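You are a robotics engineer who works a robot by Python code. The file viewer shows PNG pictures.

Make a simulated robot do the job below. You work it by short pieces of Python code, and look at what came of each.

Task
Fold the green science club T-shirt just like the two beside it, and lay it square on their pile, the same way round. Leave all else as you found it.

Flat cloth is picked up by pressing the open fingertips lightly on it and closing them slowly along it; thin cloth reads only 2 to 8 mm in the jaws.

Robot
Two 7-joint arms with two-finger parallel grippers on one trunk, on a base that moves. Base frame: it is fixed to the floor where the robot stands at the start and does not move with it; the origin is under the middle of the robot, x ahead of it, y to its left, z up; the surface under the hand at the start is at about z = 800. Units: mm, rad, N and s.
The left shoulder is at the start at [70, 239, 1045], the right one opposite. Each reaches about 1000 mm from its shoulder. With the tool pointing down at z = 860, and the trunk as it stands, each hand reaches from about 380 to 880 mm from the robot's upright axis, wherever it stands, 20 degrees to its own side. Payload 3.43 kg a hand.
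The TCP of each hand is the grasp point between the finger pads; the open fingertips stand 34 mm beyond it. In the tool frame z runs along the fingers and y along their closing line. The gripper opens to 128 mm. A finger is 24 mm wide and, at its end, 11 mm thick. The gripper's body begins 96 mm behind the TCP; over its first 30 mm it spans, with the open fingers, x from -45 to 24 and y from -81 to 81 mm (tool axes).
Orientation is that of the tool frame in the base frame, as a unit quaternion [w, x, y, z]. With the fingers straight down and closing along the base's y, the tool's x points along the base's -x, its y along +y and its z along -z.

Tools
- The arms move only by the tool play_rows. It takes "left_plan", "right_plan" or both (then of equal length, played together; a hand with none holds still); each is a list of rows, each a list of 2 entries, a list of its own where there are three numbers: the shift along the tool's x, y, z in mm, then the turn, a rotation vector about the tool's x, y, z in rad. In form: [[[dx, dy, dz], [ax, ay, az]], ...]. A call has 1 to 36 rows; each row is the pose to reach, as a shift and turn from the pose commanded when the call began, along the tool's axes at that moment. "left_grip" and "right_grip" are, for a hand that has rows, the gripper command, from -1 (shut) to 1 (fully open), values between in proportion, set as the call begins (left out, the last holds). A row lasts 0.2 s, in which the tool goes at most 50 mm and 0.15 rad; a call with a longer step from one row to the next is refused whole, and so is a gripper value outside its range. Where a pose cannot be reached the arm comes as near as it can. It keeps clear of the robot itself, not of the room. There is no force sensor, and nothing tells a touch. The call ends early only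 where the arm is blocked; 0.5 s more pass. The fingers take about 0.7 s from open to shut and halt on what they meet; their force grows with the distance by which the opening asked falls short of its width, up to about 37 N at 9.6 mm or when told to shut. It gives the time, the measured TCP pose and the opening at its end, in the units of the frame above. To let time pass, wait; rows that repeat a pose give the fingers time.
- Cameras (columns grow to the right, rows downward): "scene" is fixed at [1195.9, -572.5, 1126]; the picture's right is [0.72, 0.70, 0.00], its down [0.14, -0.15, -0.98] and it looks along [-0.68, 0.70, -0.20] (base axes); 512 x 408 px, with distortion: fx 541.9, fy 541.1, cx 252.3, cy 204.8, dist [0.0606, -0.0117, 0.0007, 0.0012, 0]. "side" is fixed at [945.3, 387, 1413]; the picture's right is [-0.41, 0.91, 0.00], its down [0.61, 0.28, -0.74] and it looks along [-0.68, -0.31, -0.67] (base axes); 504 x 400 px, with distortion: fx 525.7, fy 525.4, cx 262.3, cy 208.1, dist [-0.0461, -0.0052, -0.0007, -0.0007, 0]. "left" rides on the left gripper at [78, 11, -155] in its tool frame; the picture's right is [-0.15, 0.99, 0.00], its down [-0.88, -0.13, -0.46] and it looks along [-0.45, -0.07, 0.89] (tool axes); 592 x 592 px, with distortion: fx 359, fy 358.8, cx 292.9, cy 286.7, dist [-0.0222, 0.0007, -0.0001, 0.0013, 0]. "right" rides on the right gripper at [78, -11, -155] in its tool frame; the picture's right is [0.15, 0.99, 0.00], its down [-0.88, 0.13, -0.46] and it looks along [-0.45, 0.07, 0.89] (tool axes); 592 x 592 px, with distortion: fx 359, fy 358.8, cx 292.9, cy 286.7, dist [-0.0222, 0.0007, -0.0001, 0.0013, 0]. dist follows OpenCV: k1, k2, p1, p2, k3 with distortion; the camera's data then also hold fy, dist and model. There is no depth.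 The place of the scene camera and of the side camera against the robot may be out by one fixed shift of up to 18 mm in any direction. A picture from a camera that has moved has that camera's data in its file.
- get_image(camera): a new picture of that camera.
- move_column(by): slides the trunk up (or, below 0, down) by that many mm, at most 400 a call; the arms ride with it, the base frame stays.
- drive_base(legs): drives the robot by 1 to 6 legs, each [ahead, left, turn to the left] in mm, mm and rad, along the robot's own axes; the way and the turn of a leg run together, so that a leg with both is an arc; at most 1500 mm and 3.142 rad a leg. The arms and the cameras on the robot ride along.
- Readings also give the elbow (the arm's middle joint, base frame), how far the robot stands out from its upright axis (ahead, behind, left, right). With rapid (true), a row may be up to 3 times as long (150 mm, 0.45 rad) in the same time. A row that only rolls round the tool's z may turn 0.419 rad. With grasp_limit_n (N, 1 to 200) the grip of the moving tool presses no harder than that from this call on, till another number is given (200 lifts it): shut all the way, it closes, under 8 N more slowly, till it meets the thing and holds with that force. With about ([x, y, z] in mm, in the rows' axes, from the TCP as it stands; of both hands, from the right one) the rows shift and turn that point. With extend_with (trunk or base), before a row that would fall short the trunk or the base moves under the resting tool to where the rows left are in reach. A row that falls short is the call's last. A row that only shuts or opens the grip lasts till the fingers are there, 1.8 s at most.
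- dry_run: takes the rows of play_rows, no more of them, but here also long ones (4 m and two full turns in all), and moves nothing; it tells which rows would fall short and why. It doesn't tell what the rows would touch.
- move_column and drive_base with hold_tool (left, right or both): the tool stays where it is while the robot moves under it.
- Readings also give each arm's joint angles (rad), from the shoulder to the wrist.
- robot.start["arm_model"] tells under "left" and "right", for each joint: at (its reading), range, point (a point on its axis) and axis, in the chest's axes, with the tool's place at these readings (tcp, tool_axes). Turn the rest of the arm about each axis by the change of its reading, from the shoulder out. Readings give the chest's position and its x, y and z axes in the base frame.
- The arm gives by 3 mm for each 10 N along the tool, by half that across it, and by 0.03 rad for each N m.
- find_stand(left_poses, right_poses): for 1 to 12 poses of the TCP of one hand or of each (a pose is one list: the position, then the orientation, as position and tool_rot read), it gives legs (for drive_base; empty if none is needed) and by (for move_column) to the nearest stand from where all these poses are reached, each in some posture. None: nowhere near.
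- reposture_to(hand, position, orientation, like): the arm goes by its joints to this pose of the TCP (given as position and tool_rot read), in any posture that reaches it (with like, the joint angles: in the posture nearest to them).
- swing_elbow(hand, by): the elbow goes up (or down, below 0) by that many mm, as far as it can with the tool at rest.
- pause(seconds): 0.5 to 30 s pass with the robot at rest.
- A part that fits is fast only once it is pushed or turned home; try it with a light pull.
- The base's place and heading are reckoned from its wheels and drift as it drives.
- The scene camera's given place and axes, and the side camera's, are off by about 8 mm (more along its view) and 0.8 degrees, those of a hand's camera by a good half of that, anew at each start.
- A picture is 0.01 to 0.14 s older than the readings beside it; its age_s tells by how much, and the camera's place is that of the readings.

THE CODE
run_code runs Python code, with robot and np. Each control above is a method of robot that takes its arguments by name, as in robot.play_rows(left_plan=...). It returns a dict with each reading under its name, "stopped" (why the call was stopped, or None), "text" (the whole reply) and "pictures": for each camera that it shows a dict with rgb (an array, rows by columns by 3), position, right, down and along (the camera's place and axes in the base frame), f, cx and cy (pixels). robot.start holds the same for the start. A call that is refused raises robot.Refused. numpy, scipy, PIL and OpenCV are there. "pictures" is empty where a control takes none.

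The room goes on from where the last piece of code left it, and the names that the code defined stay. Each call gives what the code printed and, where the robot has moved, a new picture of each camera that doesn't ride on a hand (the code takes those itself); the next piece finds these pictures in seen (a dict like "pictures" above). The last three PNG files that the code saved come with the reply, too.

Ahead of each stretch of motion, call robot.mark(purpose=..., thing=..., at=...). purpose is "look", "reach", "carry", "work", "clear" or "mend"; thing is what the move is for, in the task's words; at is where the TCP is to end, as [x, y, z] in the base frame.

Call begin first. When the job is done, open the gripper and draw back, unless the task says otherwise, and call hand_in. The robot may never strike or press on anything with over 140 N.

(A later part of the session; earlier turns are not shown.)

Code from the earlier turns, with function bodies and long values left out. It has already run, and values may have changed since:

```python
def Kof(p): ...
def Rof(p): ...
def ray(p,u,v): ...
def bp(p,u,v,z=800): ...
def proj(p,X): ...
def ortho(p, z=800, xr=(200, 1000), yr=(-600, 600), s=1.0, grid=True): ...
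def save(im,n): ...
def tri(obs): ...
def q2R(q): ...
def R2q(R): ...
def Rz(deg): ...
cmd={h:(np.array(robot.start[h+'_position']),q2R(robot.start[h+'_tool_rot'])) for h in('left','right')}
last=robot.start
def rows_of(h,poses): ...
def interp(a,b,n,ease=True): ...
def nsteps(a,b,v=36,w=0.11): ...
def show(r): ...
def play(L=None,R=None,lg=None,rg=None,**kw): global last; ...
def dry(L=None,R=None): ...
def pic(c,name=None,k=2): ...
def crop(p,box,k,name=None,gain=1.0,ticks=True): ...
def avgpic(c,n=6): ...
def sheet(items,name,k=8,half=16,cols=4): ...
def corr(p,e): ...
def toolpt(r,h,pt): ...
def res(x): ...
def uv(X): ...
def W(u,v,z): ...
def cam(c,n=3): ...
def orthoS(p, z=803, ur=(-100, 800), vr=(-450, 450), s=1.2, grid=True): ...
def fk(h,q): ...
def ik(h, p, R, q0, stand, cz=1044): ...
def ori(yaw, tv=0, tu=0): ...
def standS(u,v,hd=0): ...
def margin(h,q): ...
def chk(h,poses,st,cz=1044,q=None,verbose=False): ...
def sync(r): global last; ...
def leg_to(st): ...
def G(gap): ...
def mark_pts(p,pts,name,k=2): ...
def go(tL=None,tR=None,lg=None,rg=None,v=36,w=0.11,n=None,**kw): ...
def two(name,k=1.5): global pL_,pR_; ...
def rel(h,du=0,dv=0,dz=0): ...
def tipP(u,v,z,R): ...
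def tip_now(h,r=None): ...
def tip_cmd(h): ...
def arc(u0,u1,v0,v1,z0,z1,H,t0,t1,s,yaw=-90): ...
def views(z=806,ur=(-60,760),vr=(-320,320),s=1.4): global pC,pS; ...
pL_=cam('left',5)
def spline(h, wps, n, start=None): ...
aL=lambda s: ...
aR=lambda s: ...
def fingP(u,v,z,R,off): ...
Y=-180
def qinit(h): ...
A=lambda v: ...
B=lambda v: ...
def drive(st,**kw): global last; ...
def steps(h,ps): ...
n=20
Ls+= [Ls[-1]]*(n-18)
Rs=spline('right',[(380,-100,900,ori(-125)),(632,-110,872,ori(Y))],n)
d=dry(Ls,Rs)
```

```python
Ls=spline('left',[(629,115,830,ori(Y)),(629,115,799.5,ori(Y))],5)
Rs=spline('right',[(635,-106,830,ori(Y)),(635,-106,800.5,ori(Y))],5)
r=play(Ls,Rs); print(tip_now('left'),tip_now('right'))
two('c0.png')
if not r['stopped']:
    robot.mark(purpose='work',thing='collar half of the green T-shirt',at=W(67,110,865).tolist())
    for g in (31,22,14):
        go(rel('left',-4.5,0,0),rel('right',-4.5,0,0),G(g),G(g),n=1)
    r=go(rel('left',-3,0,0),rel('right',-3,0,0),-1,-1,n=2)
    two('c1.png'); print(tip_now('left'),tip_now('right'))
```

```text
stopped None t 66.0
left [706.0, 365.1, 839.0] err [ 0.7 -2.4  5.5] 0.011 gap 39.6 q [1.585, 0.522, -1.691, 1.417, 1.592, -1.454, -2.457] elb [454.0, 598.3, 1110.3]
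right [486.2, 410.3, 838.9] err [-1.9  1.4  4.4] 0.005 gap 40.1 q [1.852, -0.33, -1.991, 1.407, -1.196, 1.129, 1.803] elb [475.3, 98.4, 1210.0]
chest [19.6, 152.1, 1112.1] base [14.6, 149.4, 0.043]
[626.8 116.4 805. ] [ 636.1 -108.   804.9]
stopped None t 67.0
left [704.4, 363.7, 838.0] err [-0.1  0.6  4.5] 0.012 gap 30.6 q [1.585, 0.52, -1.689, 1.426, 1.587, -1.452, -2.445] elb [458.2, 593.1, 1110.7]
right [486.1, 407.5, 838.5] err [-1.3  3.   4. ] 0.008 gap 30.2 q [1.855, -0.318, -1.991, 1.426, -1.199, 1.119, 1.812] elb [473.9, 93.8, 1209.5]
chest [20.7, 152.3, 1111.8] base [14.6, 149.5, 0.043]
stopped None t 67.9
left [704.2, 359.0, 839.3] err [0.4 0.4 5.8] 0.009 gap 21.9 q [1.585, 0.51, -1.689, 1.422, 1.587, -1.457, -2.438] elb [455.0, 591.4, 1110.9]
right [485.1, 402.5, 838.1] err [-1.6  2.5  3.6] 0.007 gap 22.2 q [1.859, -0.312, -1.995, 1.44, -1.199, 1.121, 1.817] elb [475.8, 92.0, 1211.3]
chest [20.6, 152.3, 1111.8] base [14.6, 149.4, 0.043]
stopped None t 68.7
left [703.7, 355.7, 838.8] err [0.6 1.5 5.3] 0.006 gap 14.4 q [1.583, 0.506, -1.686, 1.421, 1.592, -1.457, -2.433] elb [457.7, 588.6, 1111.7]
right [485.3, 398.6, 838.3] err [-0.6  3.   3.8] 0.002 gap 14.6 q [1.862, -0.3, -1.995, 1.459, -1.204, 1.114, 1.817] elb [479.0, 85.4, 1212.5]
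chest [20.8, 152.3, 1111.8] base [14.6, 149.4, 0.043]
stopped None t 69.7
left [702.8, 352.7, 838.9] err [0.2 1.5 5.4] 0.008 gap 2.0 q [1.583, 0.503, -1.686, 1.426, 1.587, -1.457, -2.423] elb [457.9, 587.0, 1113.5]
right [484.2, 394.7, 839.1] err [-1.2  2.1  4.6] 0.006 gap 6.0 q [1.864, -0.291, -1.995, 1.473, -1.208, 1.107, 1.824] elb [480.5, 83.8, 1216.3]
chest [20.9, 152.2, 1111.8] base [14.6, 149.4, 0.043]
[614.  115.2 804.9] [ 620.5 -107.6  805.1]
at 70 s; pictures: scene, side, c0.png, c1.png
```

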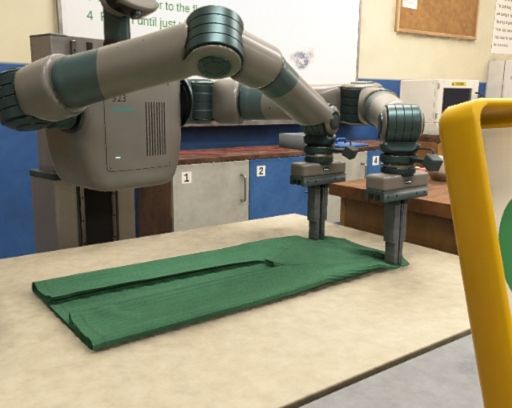

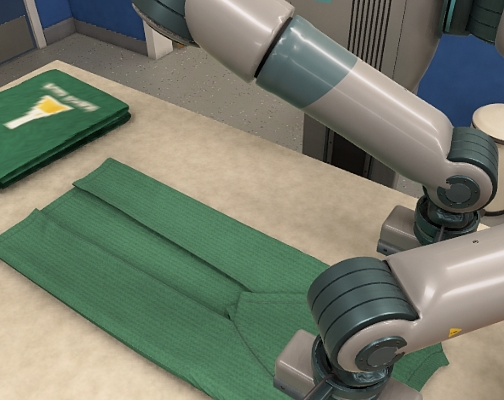

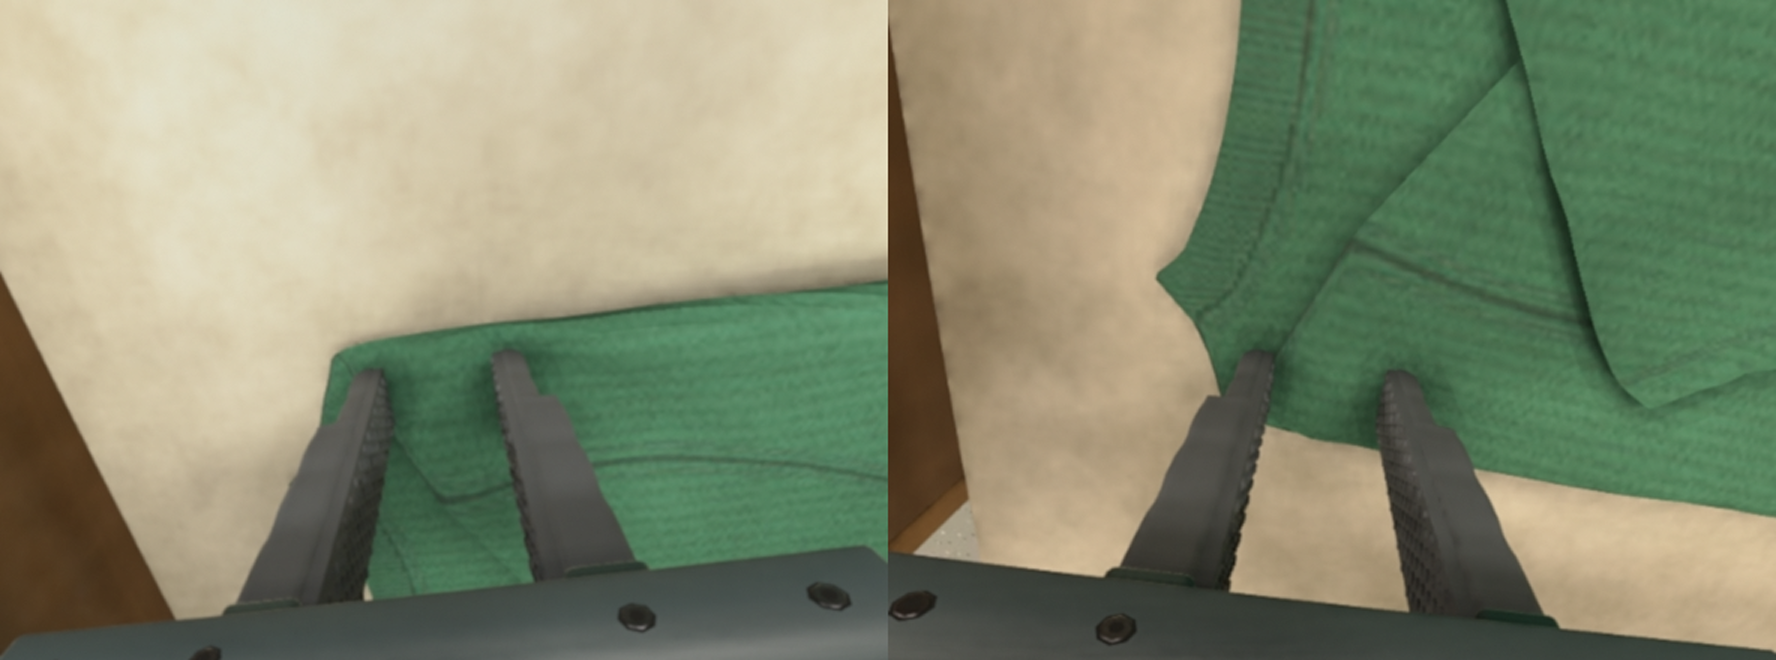

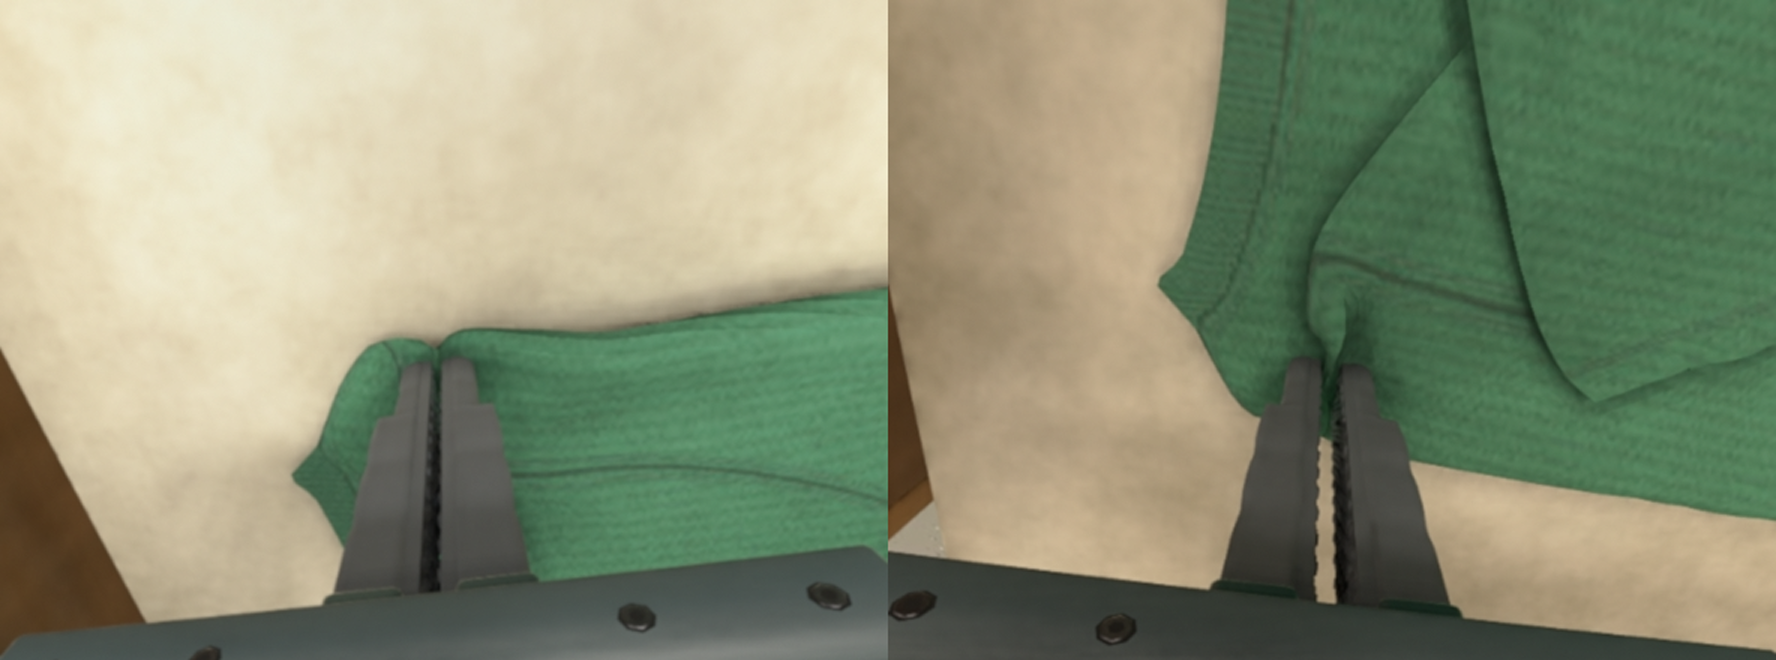

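```python
def hp(h,u,z,tu=0):
    return tipP(u+(-2 if h=='left' else 3),114 if h=='left' else -107,z,ori(Y,0,tu))
th=np.radians([4,10,17,24,31]); arcA=[(340+274*np.cos(t),803+250*np.sin(t)) for t in th]
Ls=[hp('left',u,z) for u,z in arcA]; Rs=[hp('right',u,z) for u,z in arcA]
d=dry(Ls,Rs)
if 'every row' in d['text']:
    play(Ls,Rs); two('c1.png'); pC=cam('scene'); crop(pC,(200,140,460,320),4,'c2.png',1.3)
```

```text
every row is in reach
stopped None t 71.9
left [694.8, 312.3, 967.8] err [-0.5  0.1  2. ] 0.006 gap 2.0 q [1.754, 0.443, -1.623, 1.428, 1.724, -1.613, -2.363] elb [464.1, 561.9, 1185.1]
right [477.3, 352.9, 966.4] err [-0.6  0.2  0.6] 0.004 gap 6.0 q [2.051, -0.154, -1.848, 1.599, -1.08, 1.241, 1.806] elb [466.0, 27.3, 1300.6]
chest [21.6, 151.3, 1111.6] base [14.6, 149.4, 0.043]
at 72 s; pictures: scene, side, c1.png, c2.png
```

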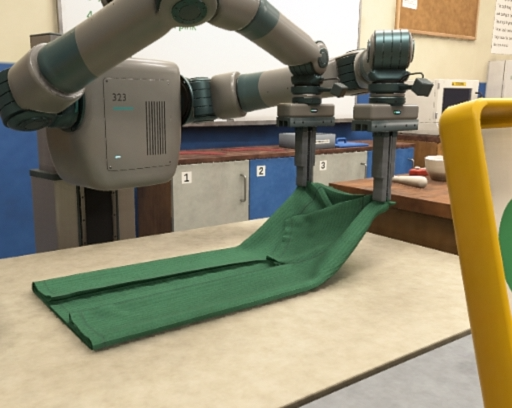

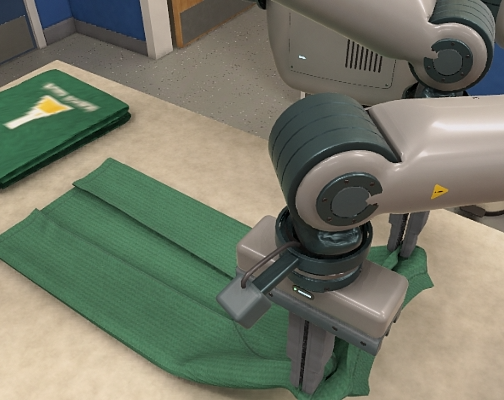

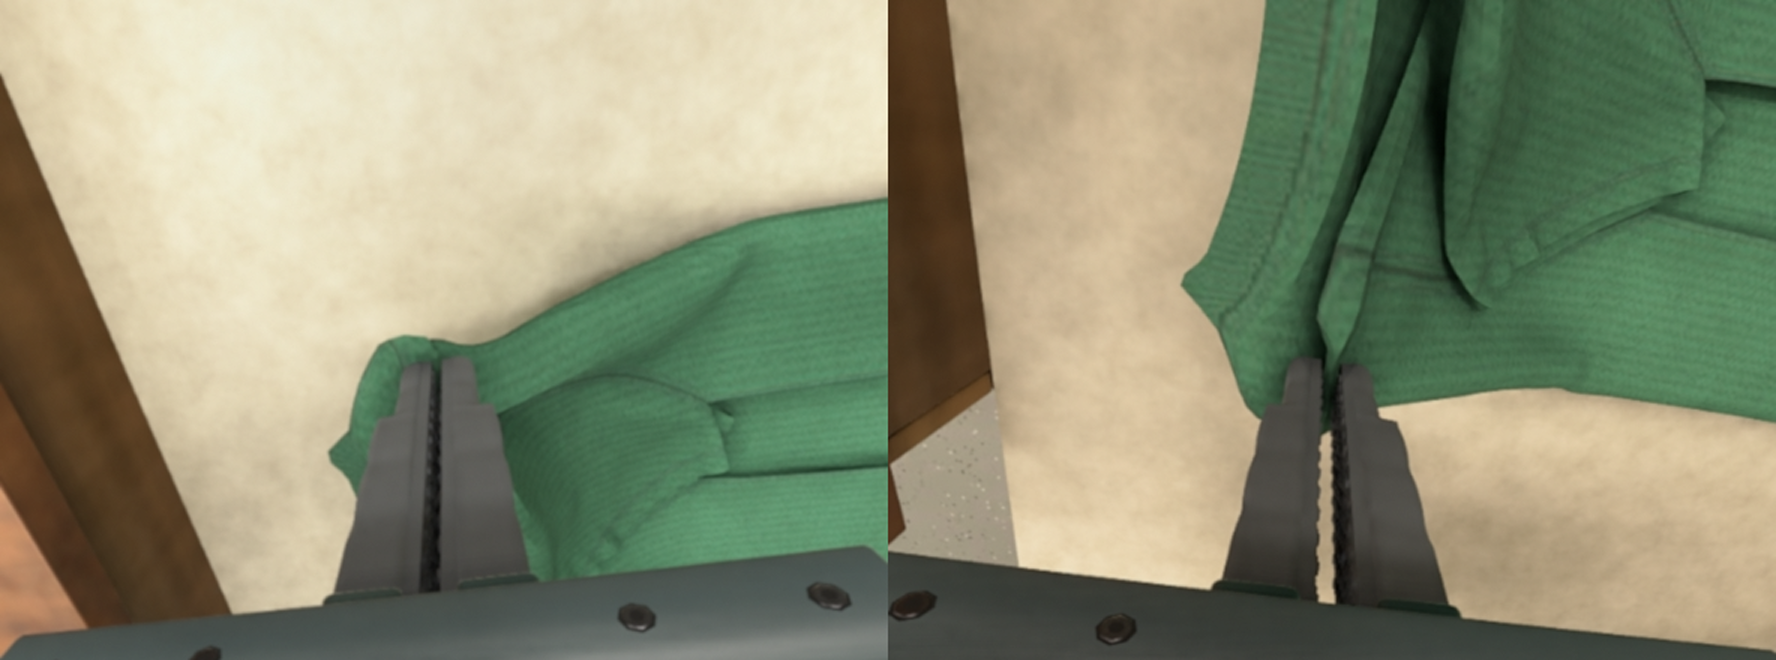

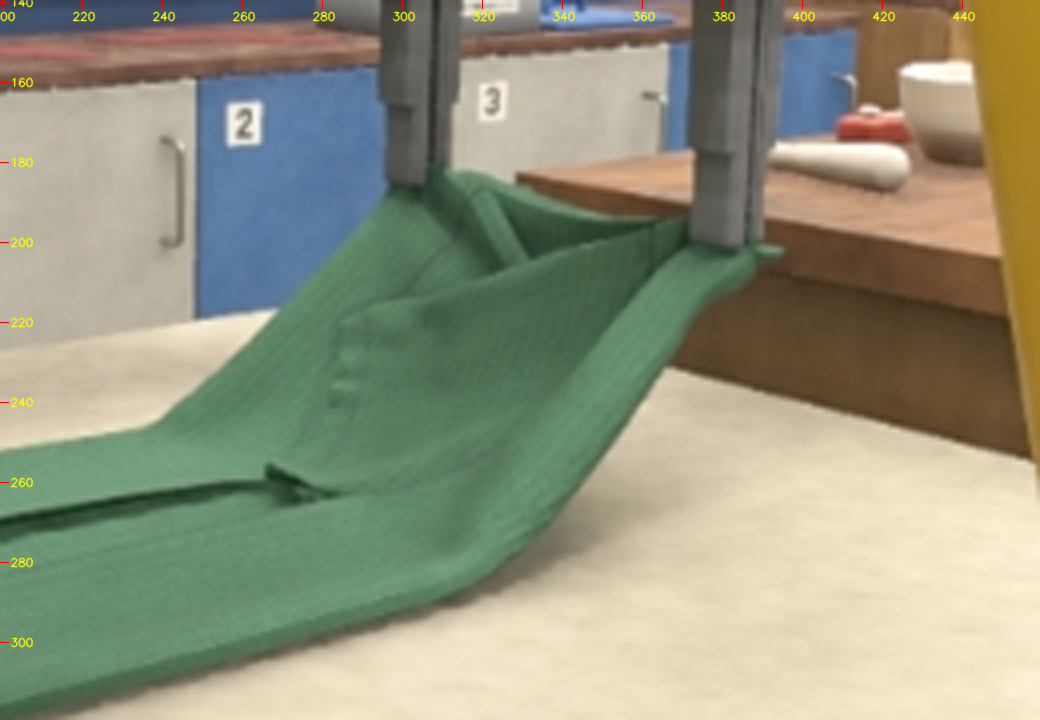

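```python
def hp(h,u,z,tu=0,sp=4):
    return tipP(u+(-2 if h=='left' else 3),114+sp if h=='left' else -107-sp,z,ori(Y,0,tu))
th=np.radians([36,43,50,57,63,67]); arcA=[(340+274*np.cos(t),803+254*np.sin(t)) for t in th]
Ls=[hp('left',u,z) for u,z in arcA]; Rs=[hp('right',u,z) for u,z in arcA]
d=dry(Ls,Rs)
if 'every row' in d['text']:
    play(Ls,Rs)
    drive(standS(275,-524,-8),hold_tool='both')
    print(tip_now('left'),tip_now('right'))
    two('c1.png'); pC=cam('scene'); crop(pC,(160,80,420,320),4,'c2.png',1.3)
```

```text
every row is in reach
stopped None t 74.6
left [675.9, 183.4, 1072.1] err [-2.8 -2.1  1.3] 0.005 gap 2.0 q [1.883, 0.185, -1.543, 1.257, 1.833, -1.738, -2.248] elb [481.4, 455.3, 1242.7]
right [452.6, 226.5, 1072.2] err [-0.8 -0.7  1.4] 0.004 gap 6.0 q [2.217, 0.159, -1.742, 1.876, -0.969, 1.349, 1.799] elb [442.1, -106.2, 1364.9]
chest [20.9, 150.0, 1111.8] base [14.6, 149.4, 0.043]
stopped None t 78.4
left [676.7, 188.6, 1071.9] err [-2.   3.1  1.1] 0.006 gap 2.0 q [1.939, 0.733, -1.588, 1.658, 1.862, -1.77, -2.061] elb [535.8, 487.9, 1234.6]
right [452.6, 230.2, 1070.0] err [-0.8  3.  -0.8] 0.005 gap 6.0 q [2.187, -0.236, -1.618, 1.564, -0.967, 1.396, 1.597] elb [375.7, -98.7, 1347.8]
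chest [23.8, 123.2, 1112.7] base [21.4, 120.8, -0.296]
[ 447.8  115.6 1037.9] [ 453.  -112.2 1036. ]
at 79 s; pictures: scene, side, c1.png, c2.png
```

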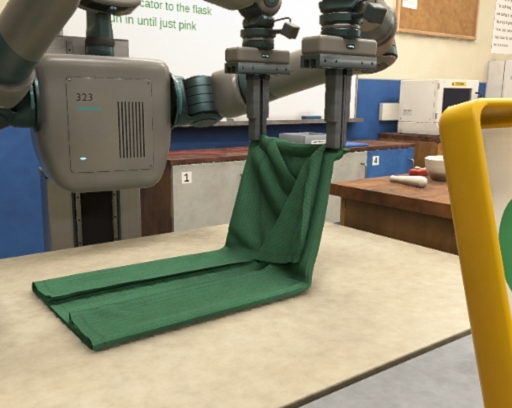

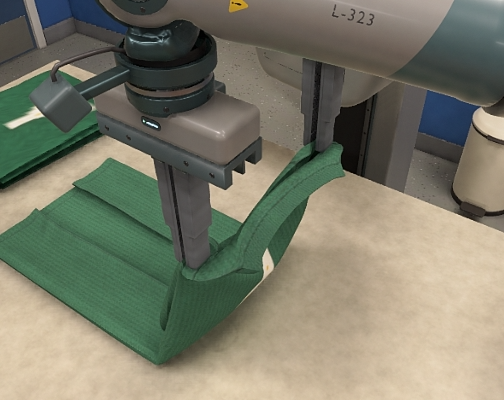

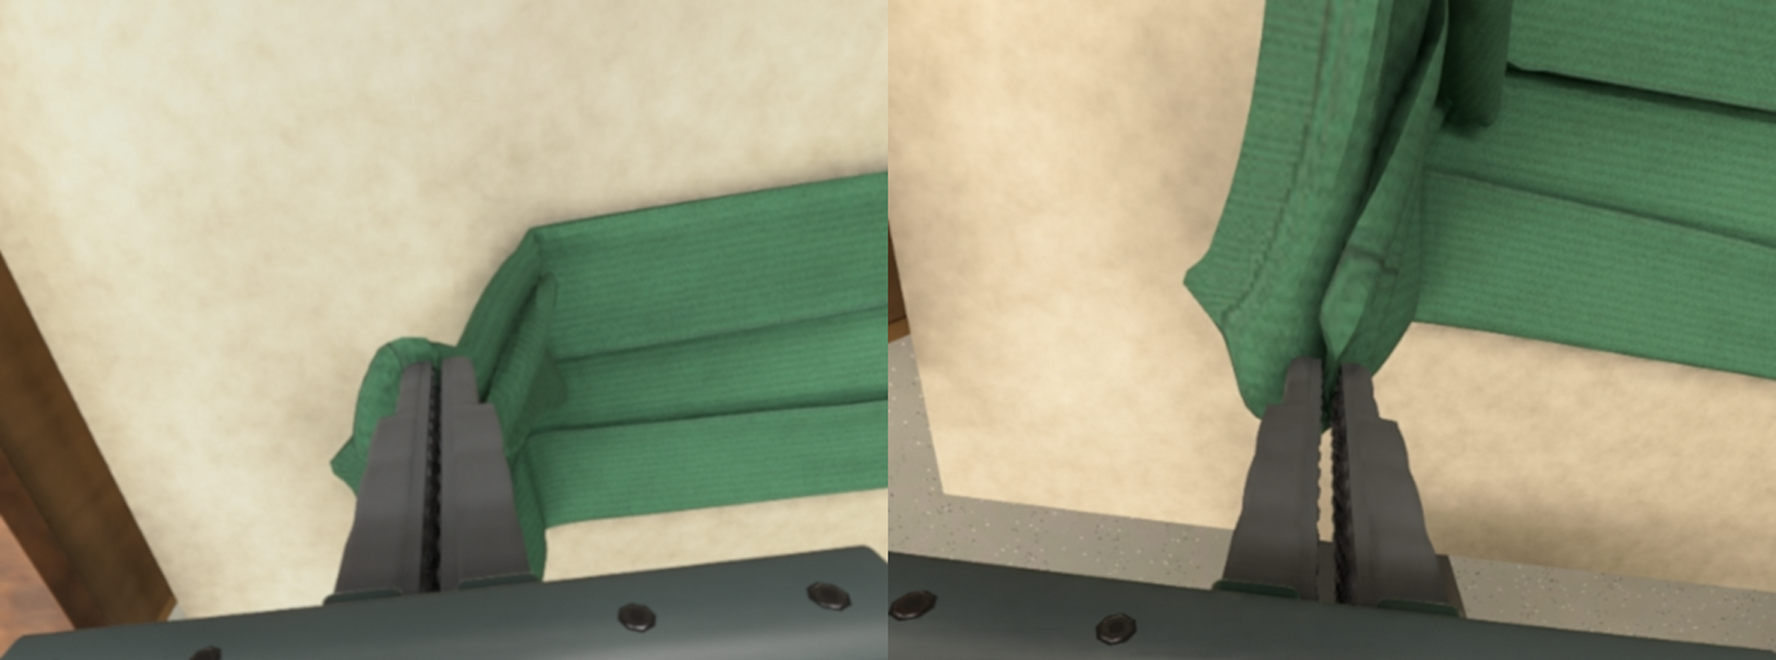

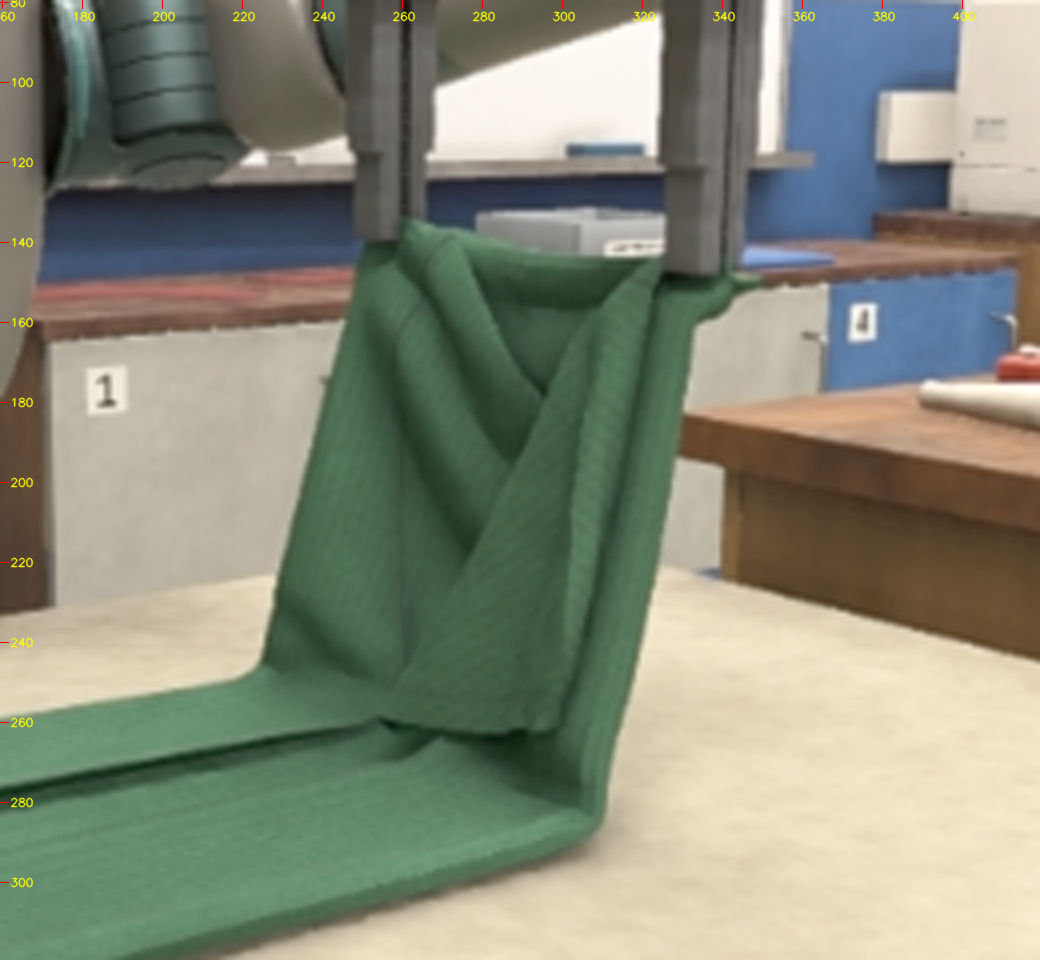

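```python
pts=[(425,1046),(392,1054),(356,1058),(320,1056),(286,1045),(253,1026),(221,1001),(191,973),(163,944),(138,916),(116,890),(99,868),(86,852),(80,844)]
Ls=[hp('left',u,z) for u,z in pts]; Rs=[hp('right',u,z) for u,z in pts]
print(steps('left',Ls)); d=dry(Ls,Rs)
if 'every row' in d['text']:
    play(Ls,Rs); print(tip_now('left'),tip_now('right'))
    two('c1.png'); views(815,(-150,450),(-250,250),1.8); crop(pC,(0,200,340,380),4,'c2.png',1.3)
```

```text
(np.float64(41.0), 0.0)
every row is in reach
stopped None t 82.7
left [617.3, -176.4, 878.8] err [-2.4  0.4  0.8] 0.005 gap 2.0 q [1.656, -0.042, -1.703, 1.154, 1.698, -1.48, -1.826] elb [548.9, 159.2, 1146.4]
right [394.1, -133.3, 877.0] err [-0.4  1.8 -1. ] 0.005 gap 6.0 q [1.909, 0.595, -1.967, 2.327, -1.503, 1.234, 1.529] elb [295.2, -436.4, 1223.4]
chest [23.2, 118.7, 1111.1] base [21.4, 120.8, -0.296]
[ 78.  115.6 844.8] [  84.9 -111.6  843. ]
at 83 s; pictures: scene, side, c1.png, o1.png, c2.png
```

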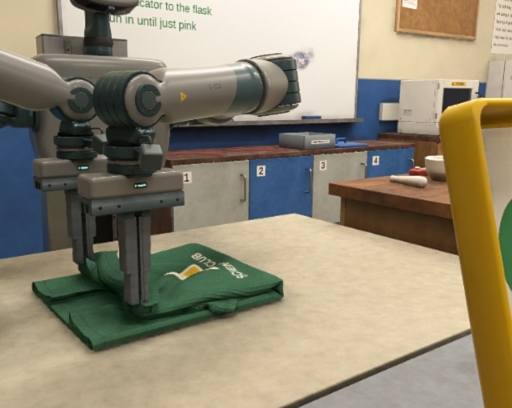

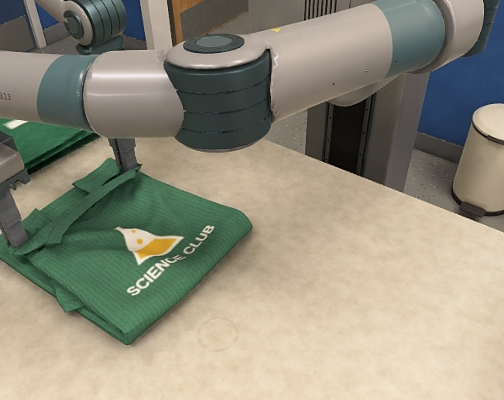

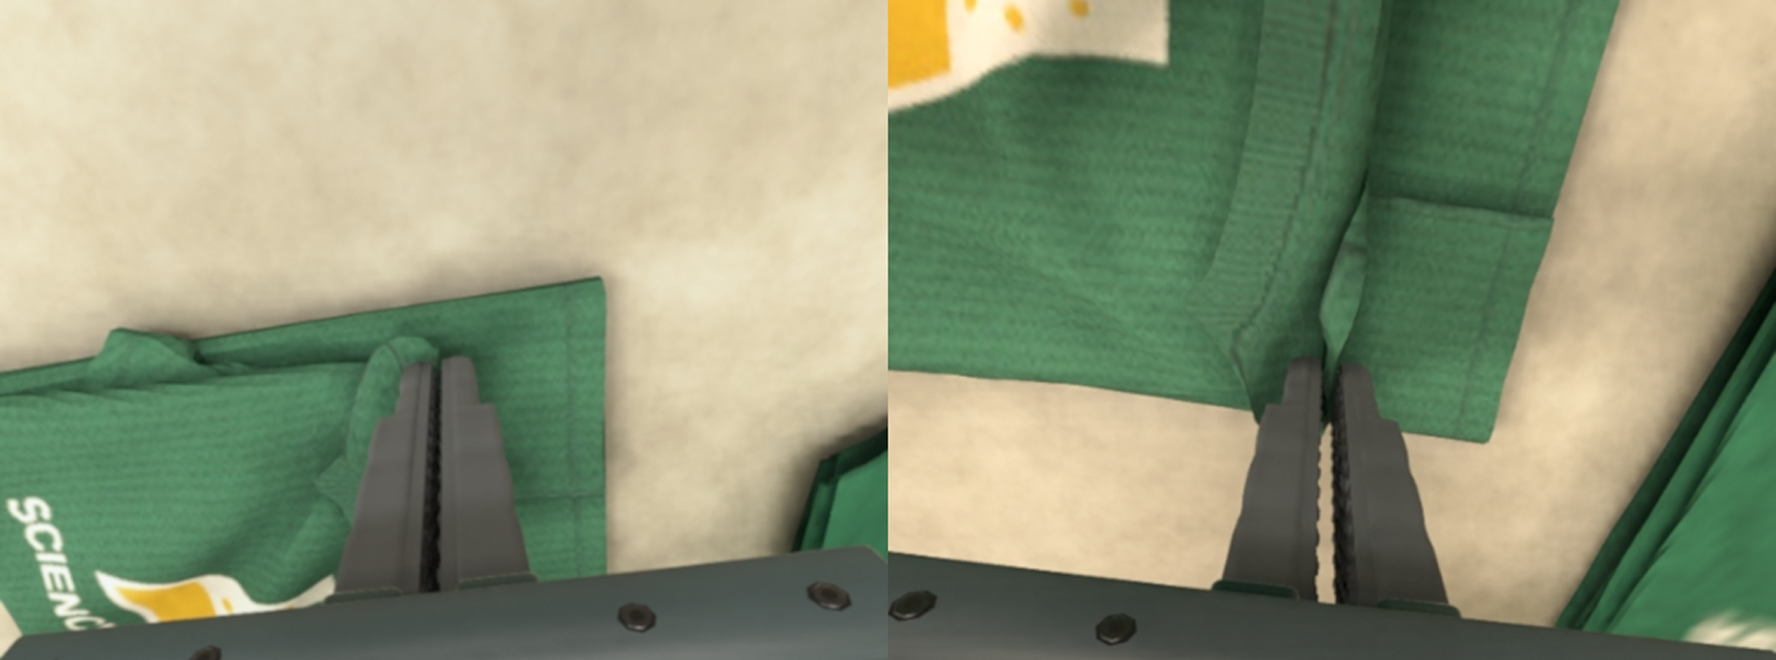

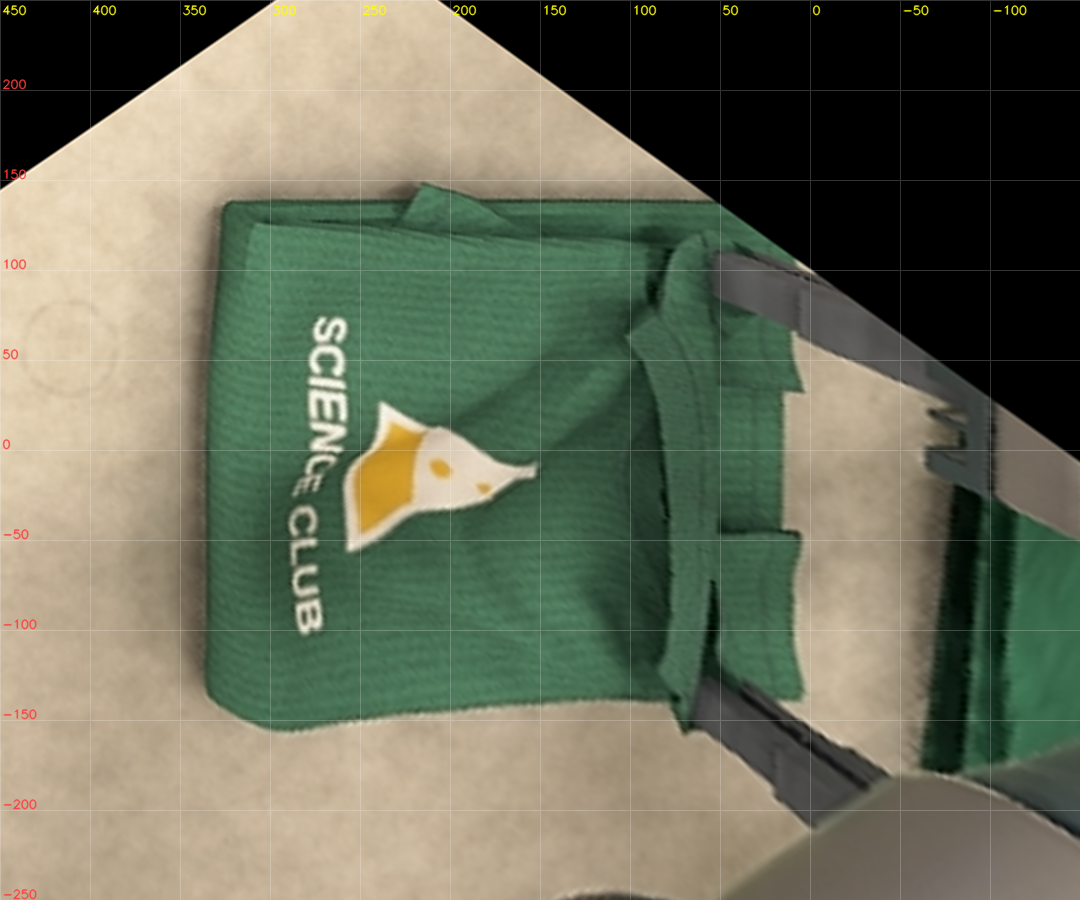

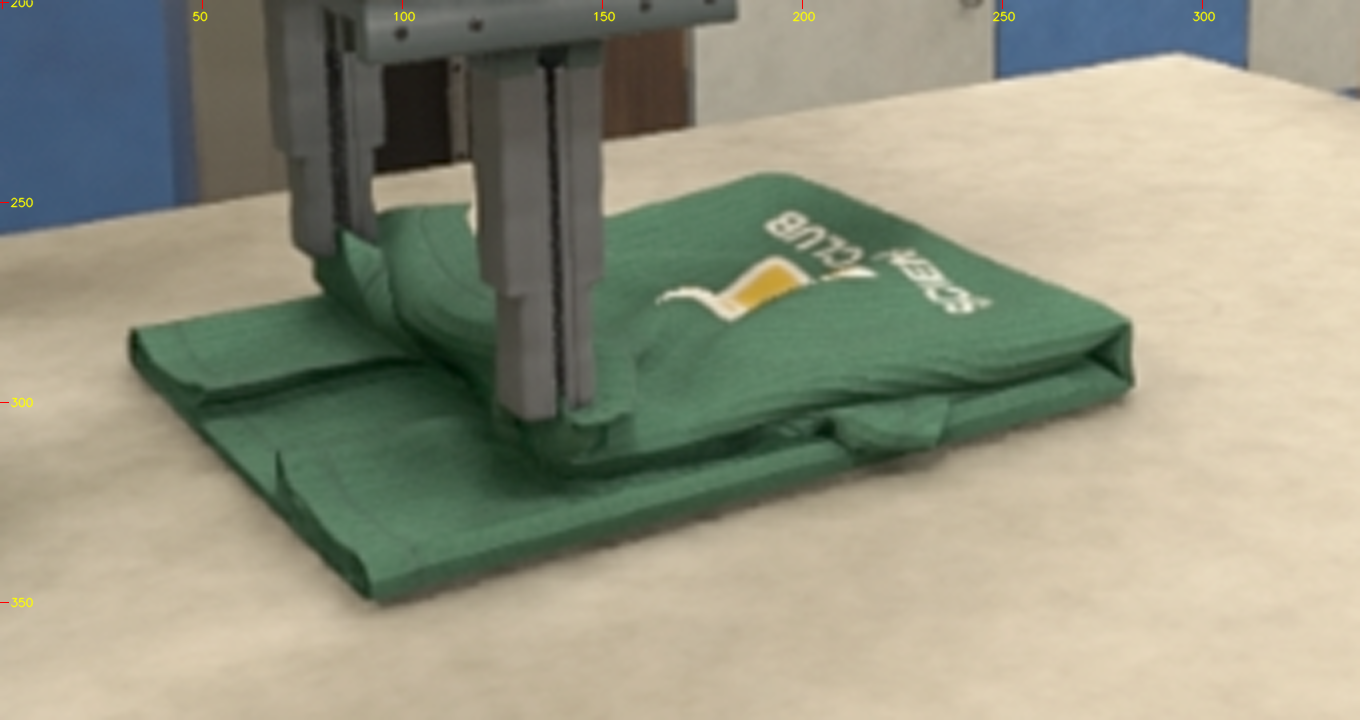

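```python
robot.mark(purpose='mend',thing='slumped sleeves of the green T-shirt',at=W(615,114,842).tolist())
back=[(88,858),(104,880),(126,906),(152,935),(182,966),(214,996),(248,1023),(284,1044),(320,1056),(356,1058),(392,1054),(425,1046),(447,1037)]
Ls=[hp('left',u,z) for u,z in back]; Rs=[hp('right',u,z) for u,z in back]
d=dry(Ls,Rs)
if 'every row' in d['text']:
    play(Ls,Rs)
    drive(standS(305,-526,12),hold_tool='both')
    print(tip_now('left'),tip_now('right'))
    two('c1.png'); pC=cam('scene'); crop(pC,(160,80,420,320),4,'c2.png',1.3)
```

```text
every row is in reach
stopped None t 86.5
left [676.2, 188.6, 1072.0] err [-2.5  3.2  1. ] 0.006 gap 2.0 q [1.929, 0.733, -1.571, 1.658, 1.855, -1.78, -2.058] elb [535.8, 489.5, 1230.6]
right [451.8, 230.0, 1071.6] err [-1.6  2.9  0.6] 0.003 gap 6.0 q [2.182, -0.234, -1.613, 1.564, -0.974, 1.403, 1.6] elb [376.6, -100.9, 1348.6]
chest [23.5, 122.2, 1112.1] base [21.4, 120.8, -0.296]
stopped None t 90.0
left [676.9, 184.1, 1072.2] err [-1.8 -1.3  1.2] 0.011 gap 2.0 q [1.89, 0.183, -1.553, 1.26, 1.845, -1.731, -2.253] elb [480.9, 457.6, 1248.3]
right [453.8, 227.2, 1071.2] err [0.4 0.1 0.2] 0.009 gap 6.0 q [2.218, 0.164, -1.737, 1.89, -0.976, 1.347, 1.813] elb [446.2, -108.1, 1368.5]
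chest [24.4, 152.0, 1110.2] base [23.8, 154.9, 0.042]
[ 443.4  116.5 1038.2] [ 450.3 -110.5 1037.2]
at 90 s; pictures: scene, side, c1.png, c2.png
```

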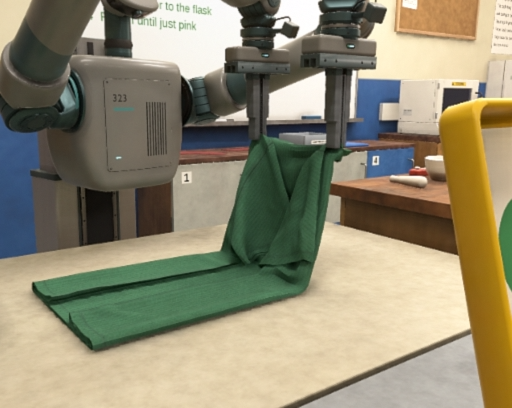

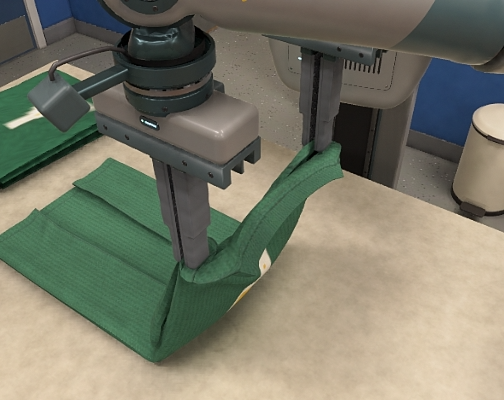

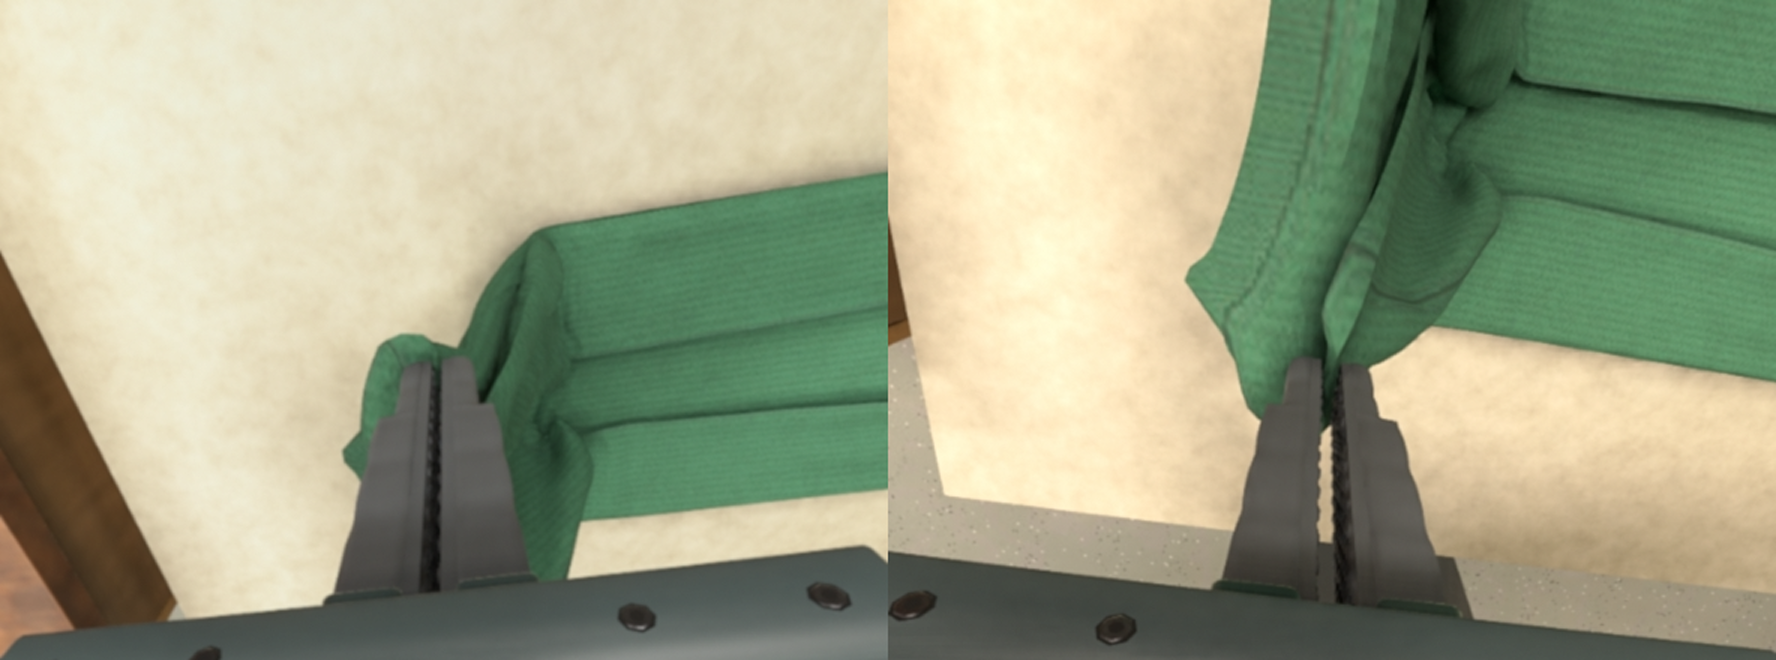

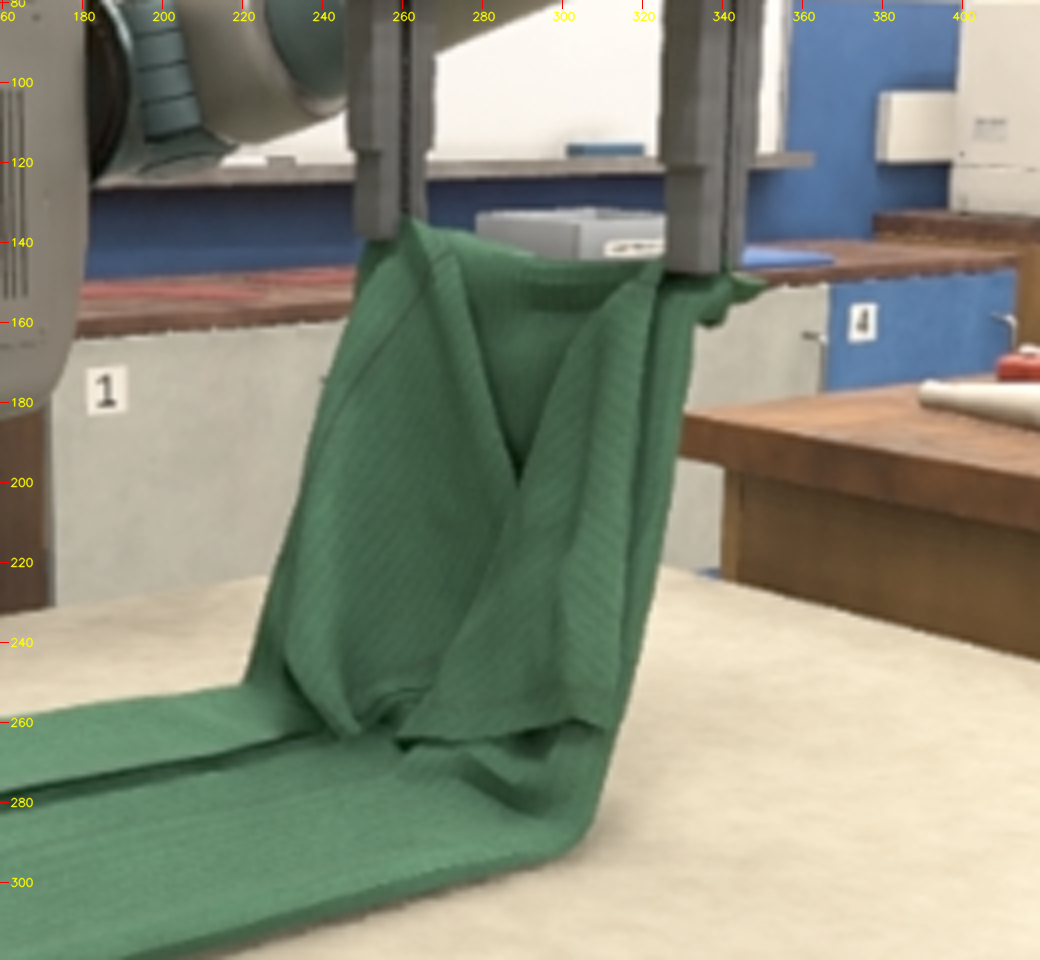

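```python
th=np.radians([61,53,45,37,29,21,14,8,3]); arcB=[(340+277*np.cos(t),803+254*np.sin(t)) for t in th]+[(617,806)]
Ls=[hp('left',u,z,0,3) for u,z in arcB]; Rs=[hp('right',u,z,0,3) for u,z in arcB]
d=dry(Ls,Rs)
if 'every row' in d['text']:
    play(Ls,Rs)
    for g in (20,38):
        go(rel('left',8,0,-0.5),rel('right',7,0,-0.5),G(g),G(g),n=1)
    Ls=spline('left',[(630,117,850,ori(Y)),(560,130,960,ori(Y))],7); Rs=spline('right',[(632,-110,850,ori(Y)),(500,-130,960,ori(Y))],7)
    d=dry(Ls,Rs)
    play(Ls,Rs)
    two('c1.png'); pC=cam('scene'); crop(pC,(190,200,450,330),5,'c2.png',1.3)
    save(np.hstack([orthoS(pL_,812,(300,730),(-200,200),1.8),orthoS(pR_,812,(300,730),(-200,200),1.8)]),'o1.png')
```

```text
every row is in reach
stopped None t 92.6
left [704.4, 354.1, 842.5] err [-0.6  0.7  2.5] 0.012 gap 2.0 q [1.583, 0.506, -1.672, 1.435, 1.588, -1.47, -2.429] elb [463.2, 589.1, 1109.8]
right [484.5, 395.4, 840.7] err [2.8 0.6 0.7] 0.009 gap 5.9 q [1.866, -0.288, -1.979, 1.487, -1.223, 1.122, 1.848] elb [482.0, 80.4, 1214.5]
chest [23.0, 154.9, 1109.4] base [23.8, 154.9, 0.042]
stopped None t 93.7
left [705.9, 359.2, 840.4] err [-0.4 -2.   0.9] 0.013 gap 20.2 q [1.585, 0.515, -1.682, 1.426, 1.595, -1.461, -2.447] elb [459.9, 592.8, 1111.9]
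right [485.2, 401.6, 840.5] err [ 2.3 -0.1  1. ] 0.008 gap 19.6 q [1.857, -0.304, -1.979, 1.461, -1.22, 1.129, 1.84] elb [479.1, 90.7, 1209.9]
chest [23.0, 152.4, 1110.5] base [23.8, 154.9, 0.042]
stopped None t 94.6
left [708.3, 369.0, 838.9] err [ 0.7 -0.1 -0.1] 0.011 gap 38.4 q [1.581, 0.525, -1.679, 1.419, 1.595, -1.463, -2.464] elb [455.5, 598.5, 1111.3]
right [486.0, 407.9, 839.8] err [ 2.  -0.7  0.8] 0.005 gap 37.7 q [1.85, -0.319, -1.976, 1.429, -1.213, 1.141, 1.826] elb [479.6, 95.9, 1210.9]
chest [23.0, 152.3, 1110.5] base [23.8, 154.9, 0.042]
every row is in reach
stopped None t 97.5
left [708.6, 295.0, 994.9] err [-0.4 -2.   0.9] 0.011 gap 38.4 q [1.78, 0.382, -1.595, 1.335, 1.747, -1.662, -2.396] elb [472.6, 541.8, 1194.5]
right [444.8, 280.2, 994.0] err [2.1 0.7 0. ] 0.005 gap 37.7 q [2.133, 0.012, -1.81, 1.871, -1.077, 1.222, 1.911] elb [460.7, -42.6, 1334.3]
chest [23.6, 153.2, 1111.8] base [23.8, 154.9, 0.042]
at 97 s; pictures: scene, side, c1.png, c2.png, o1.png
```

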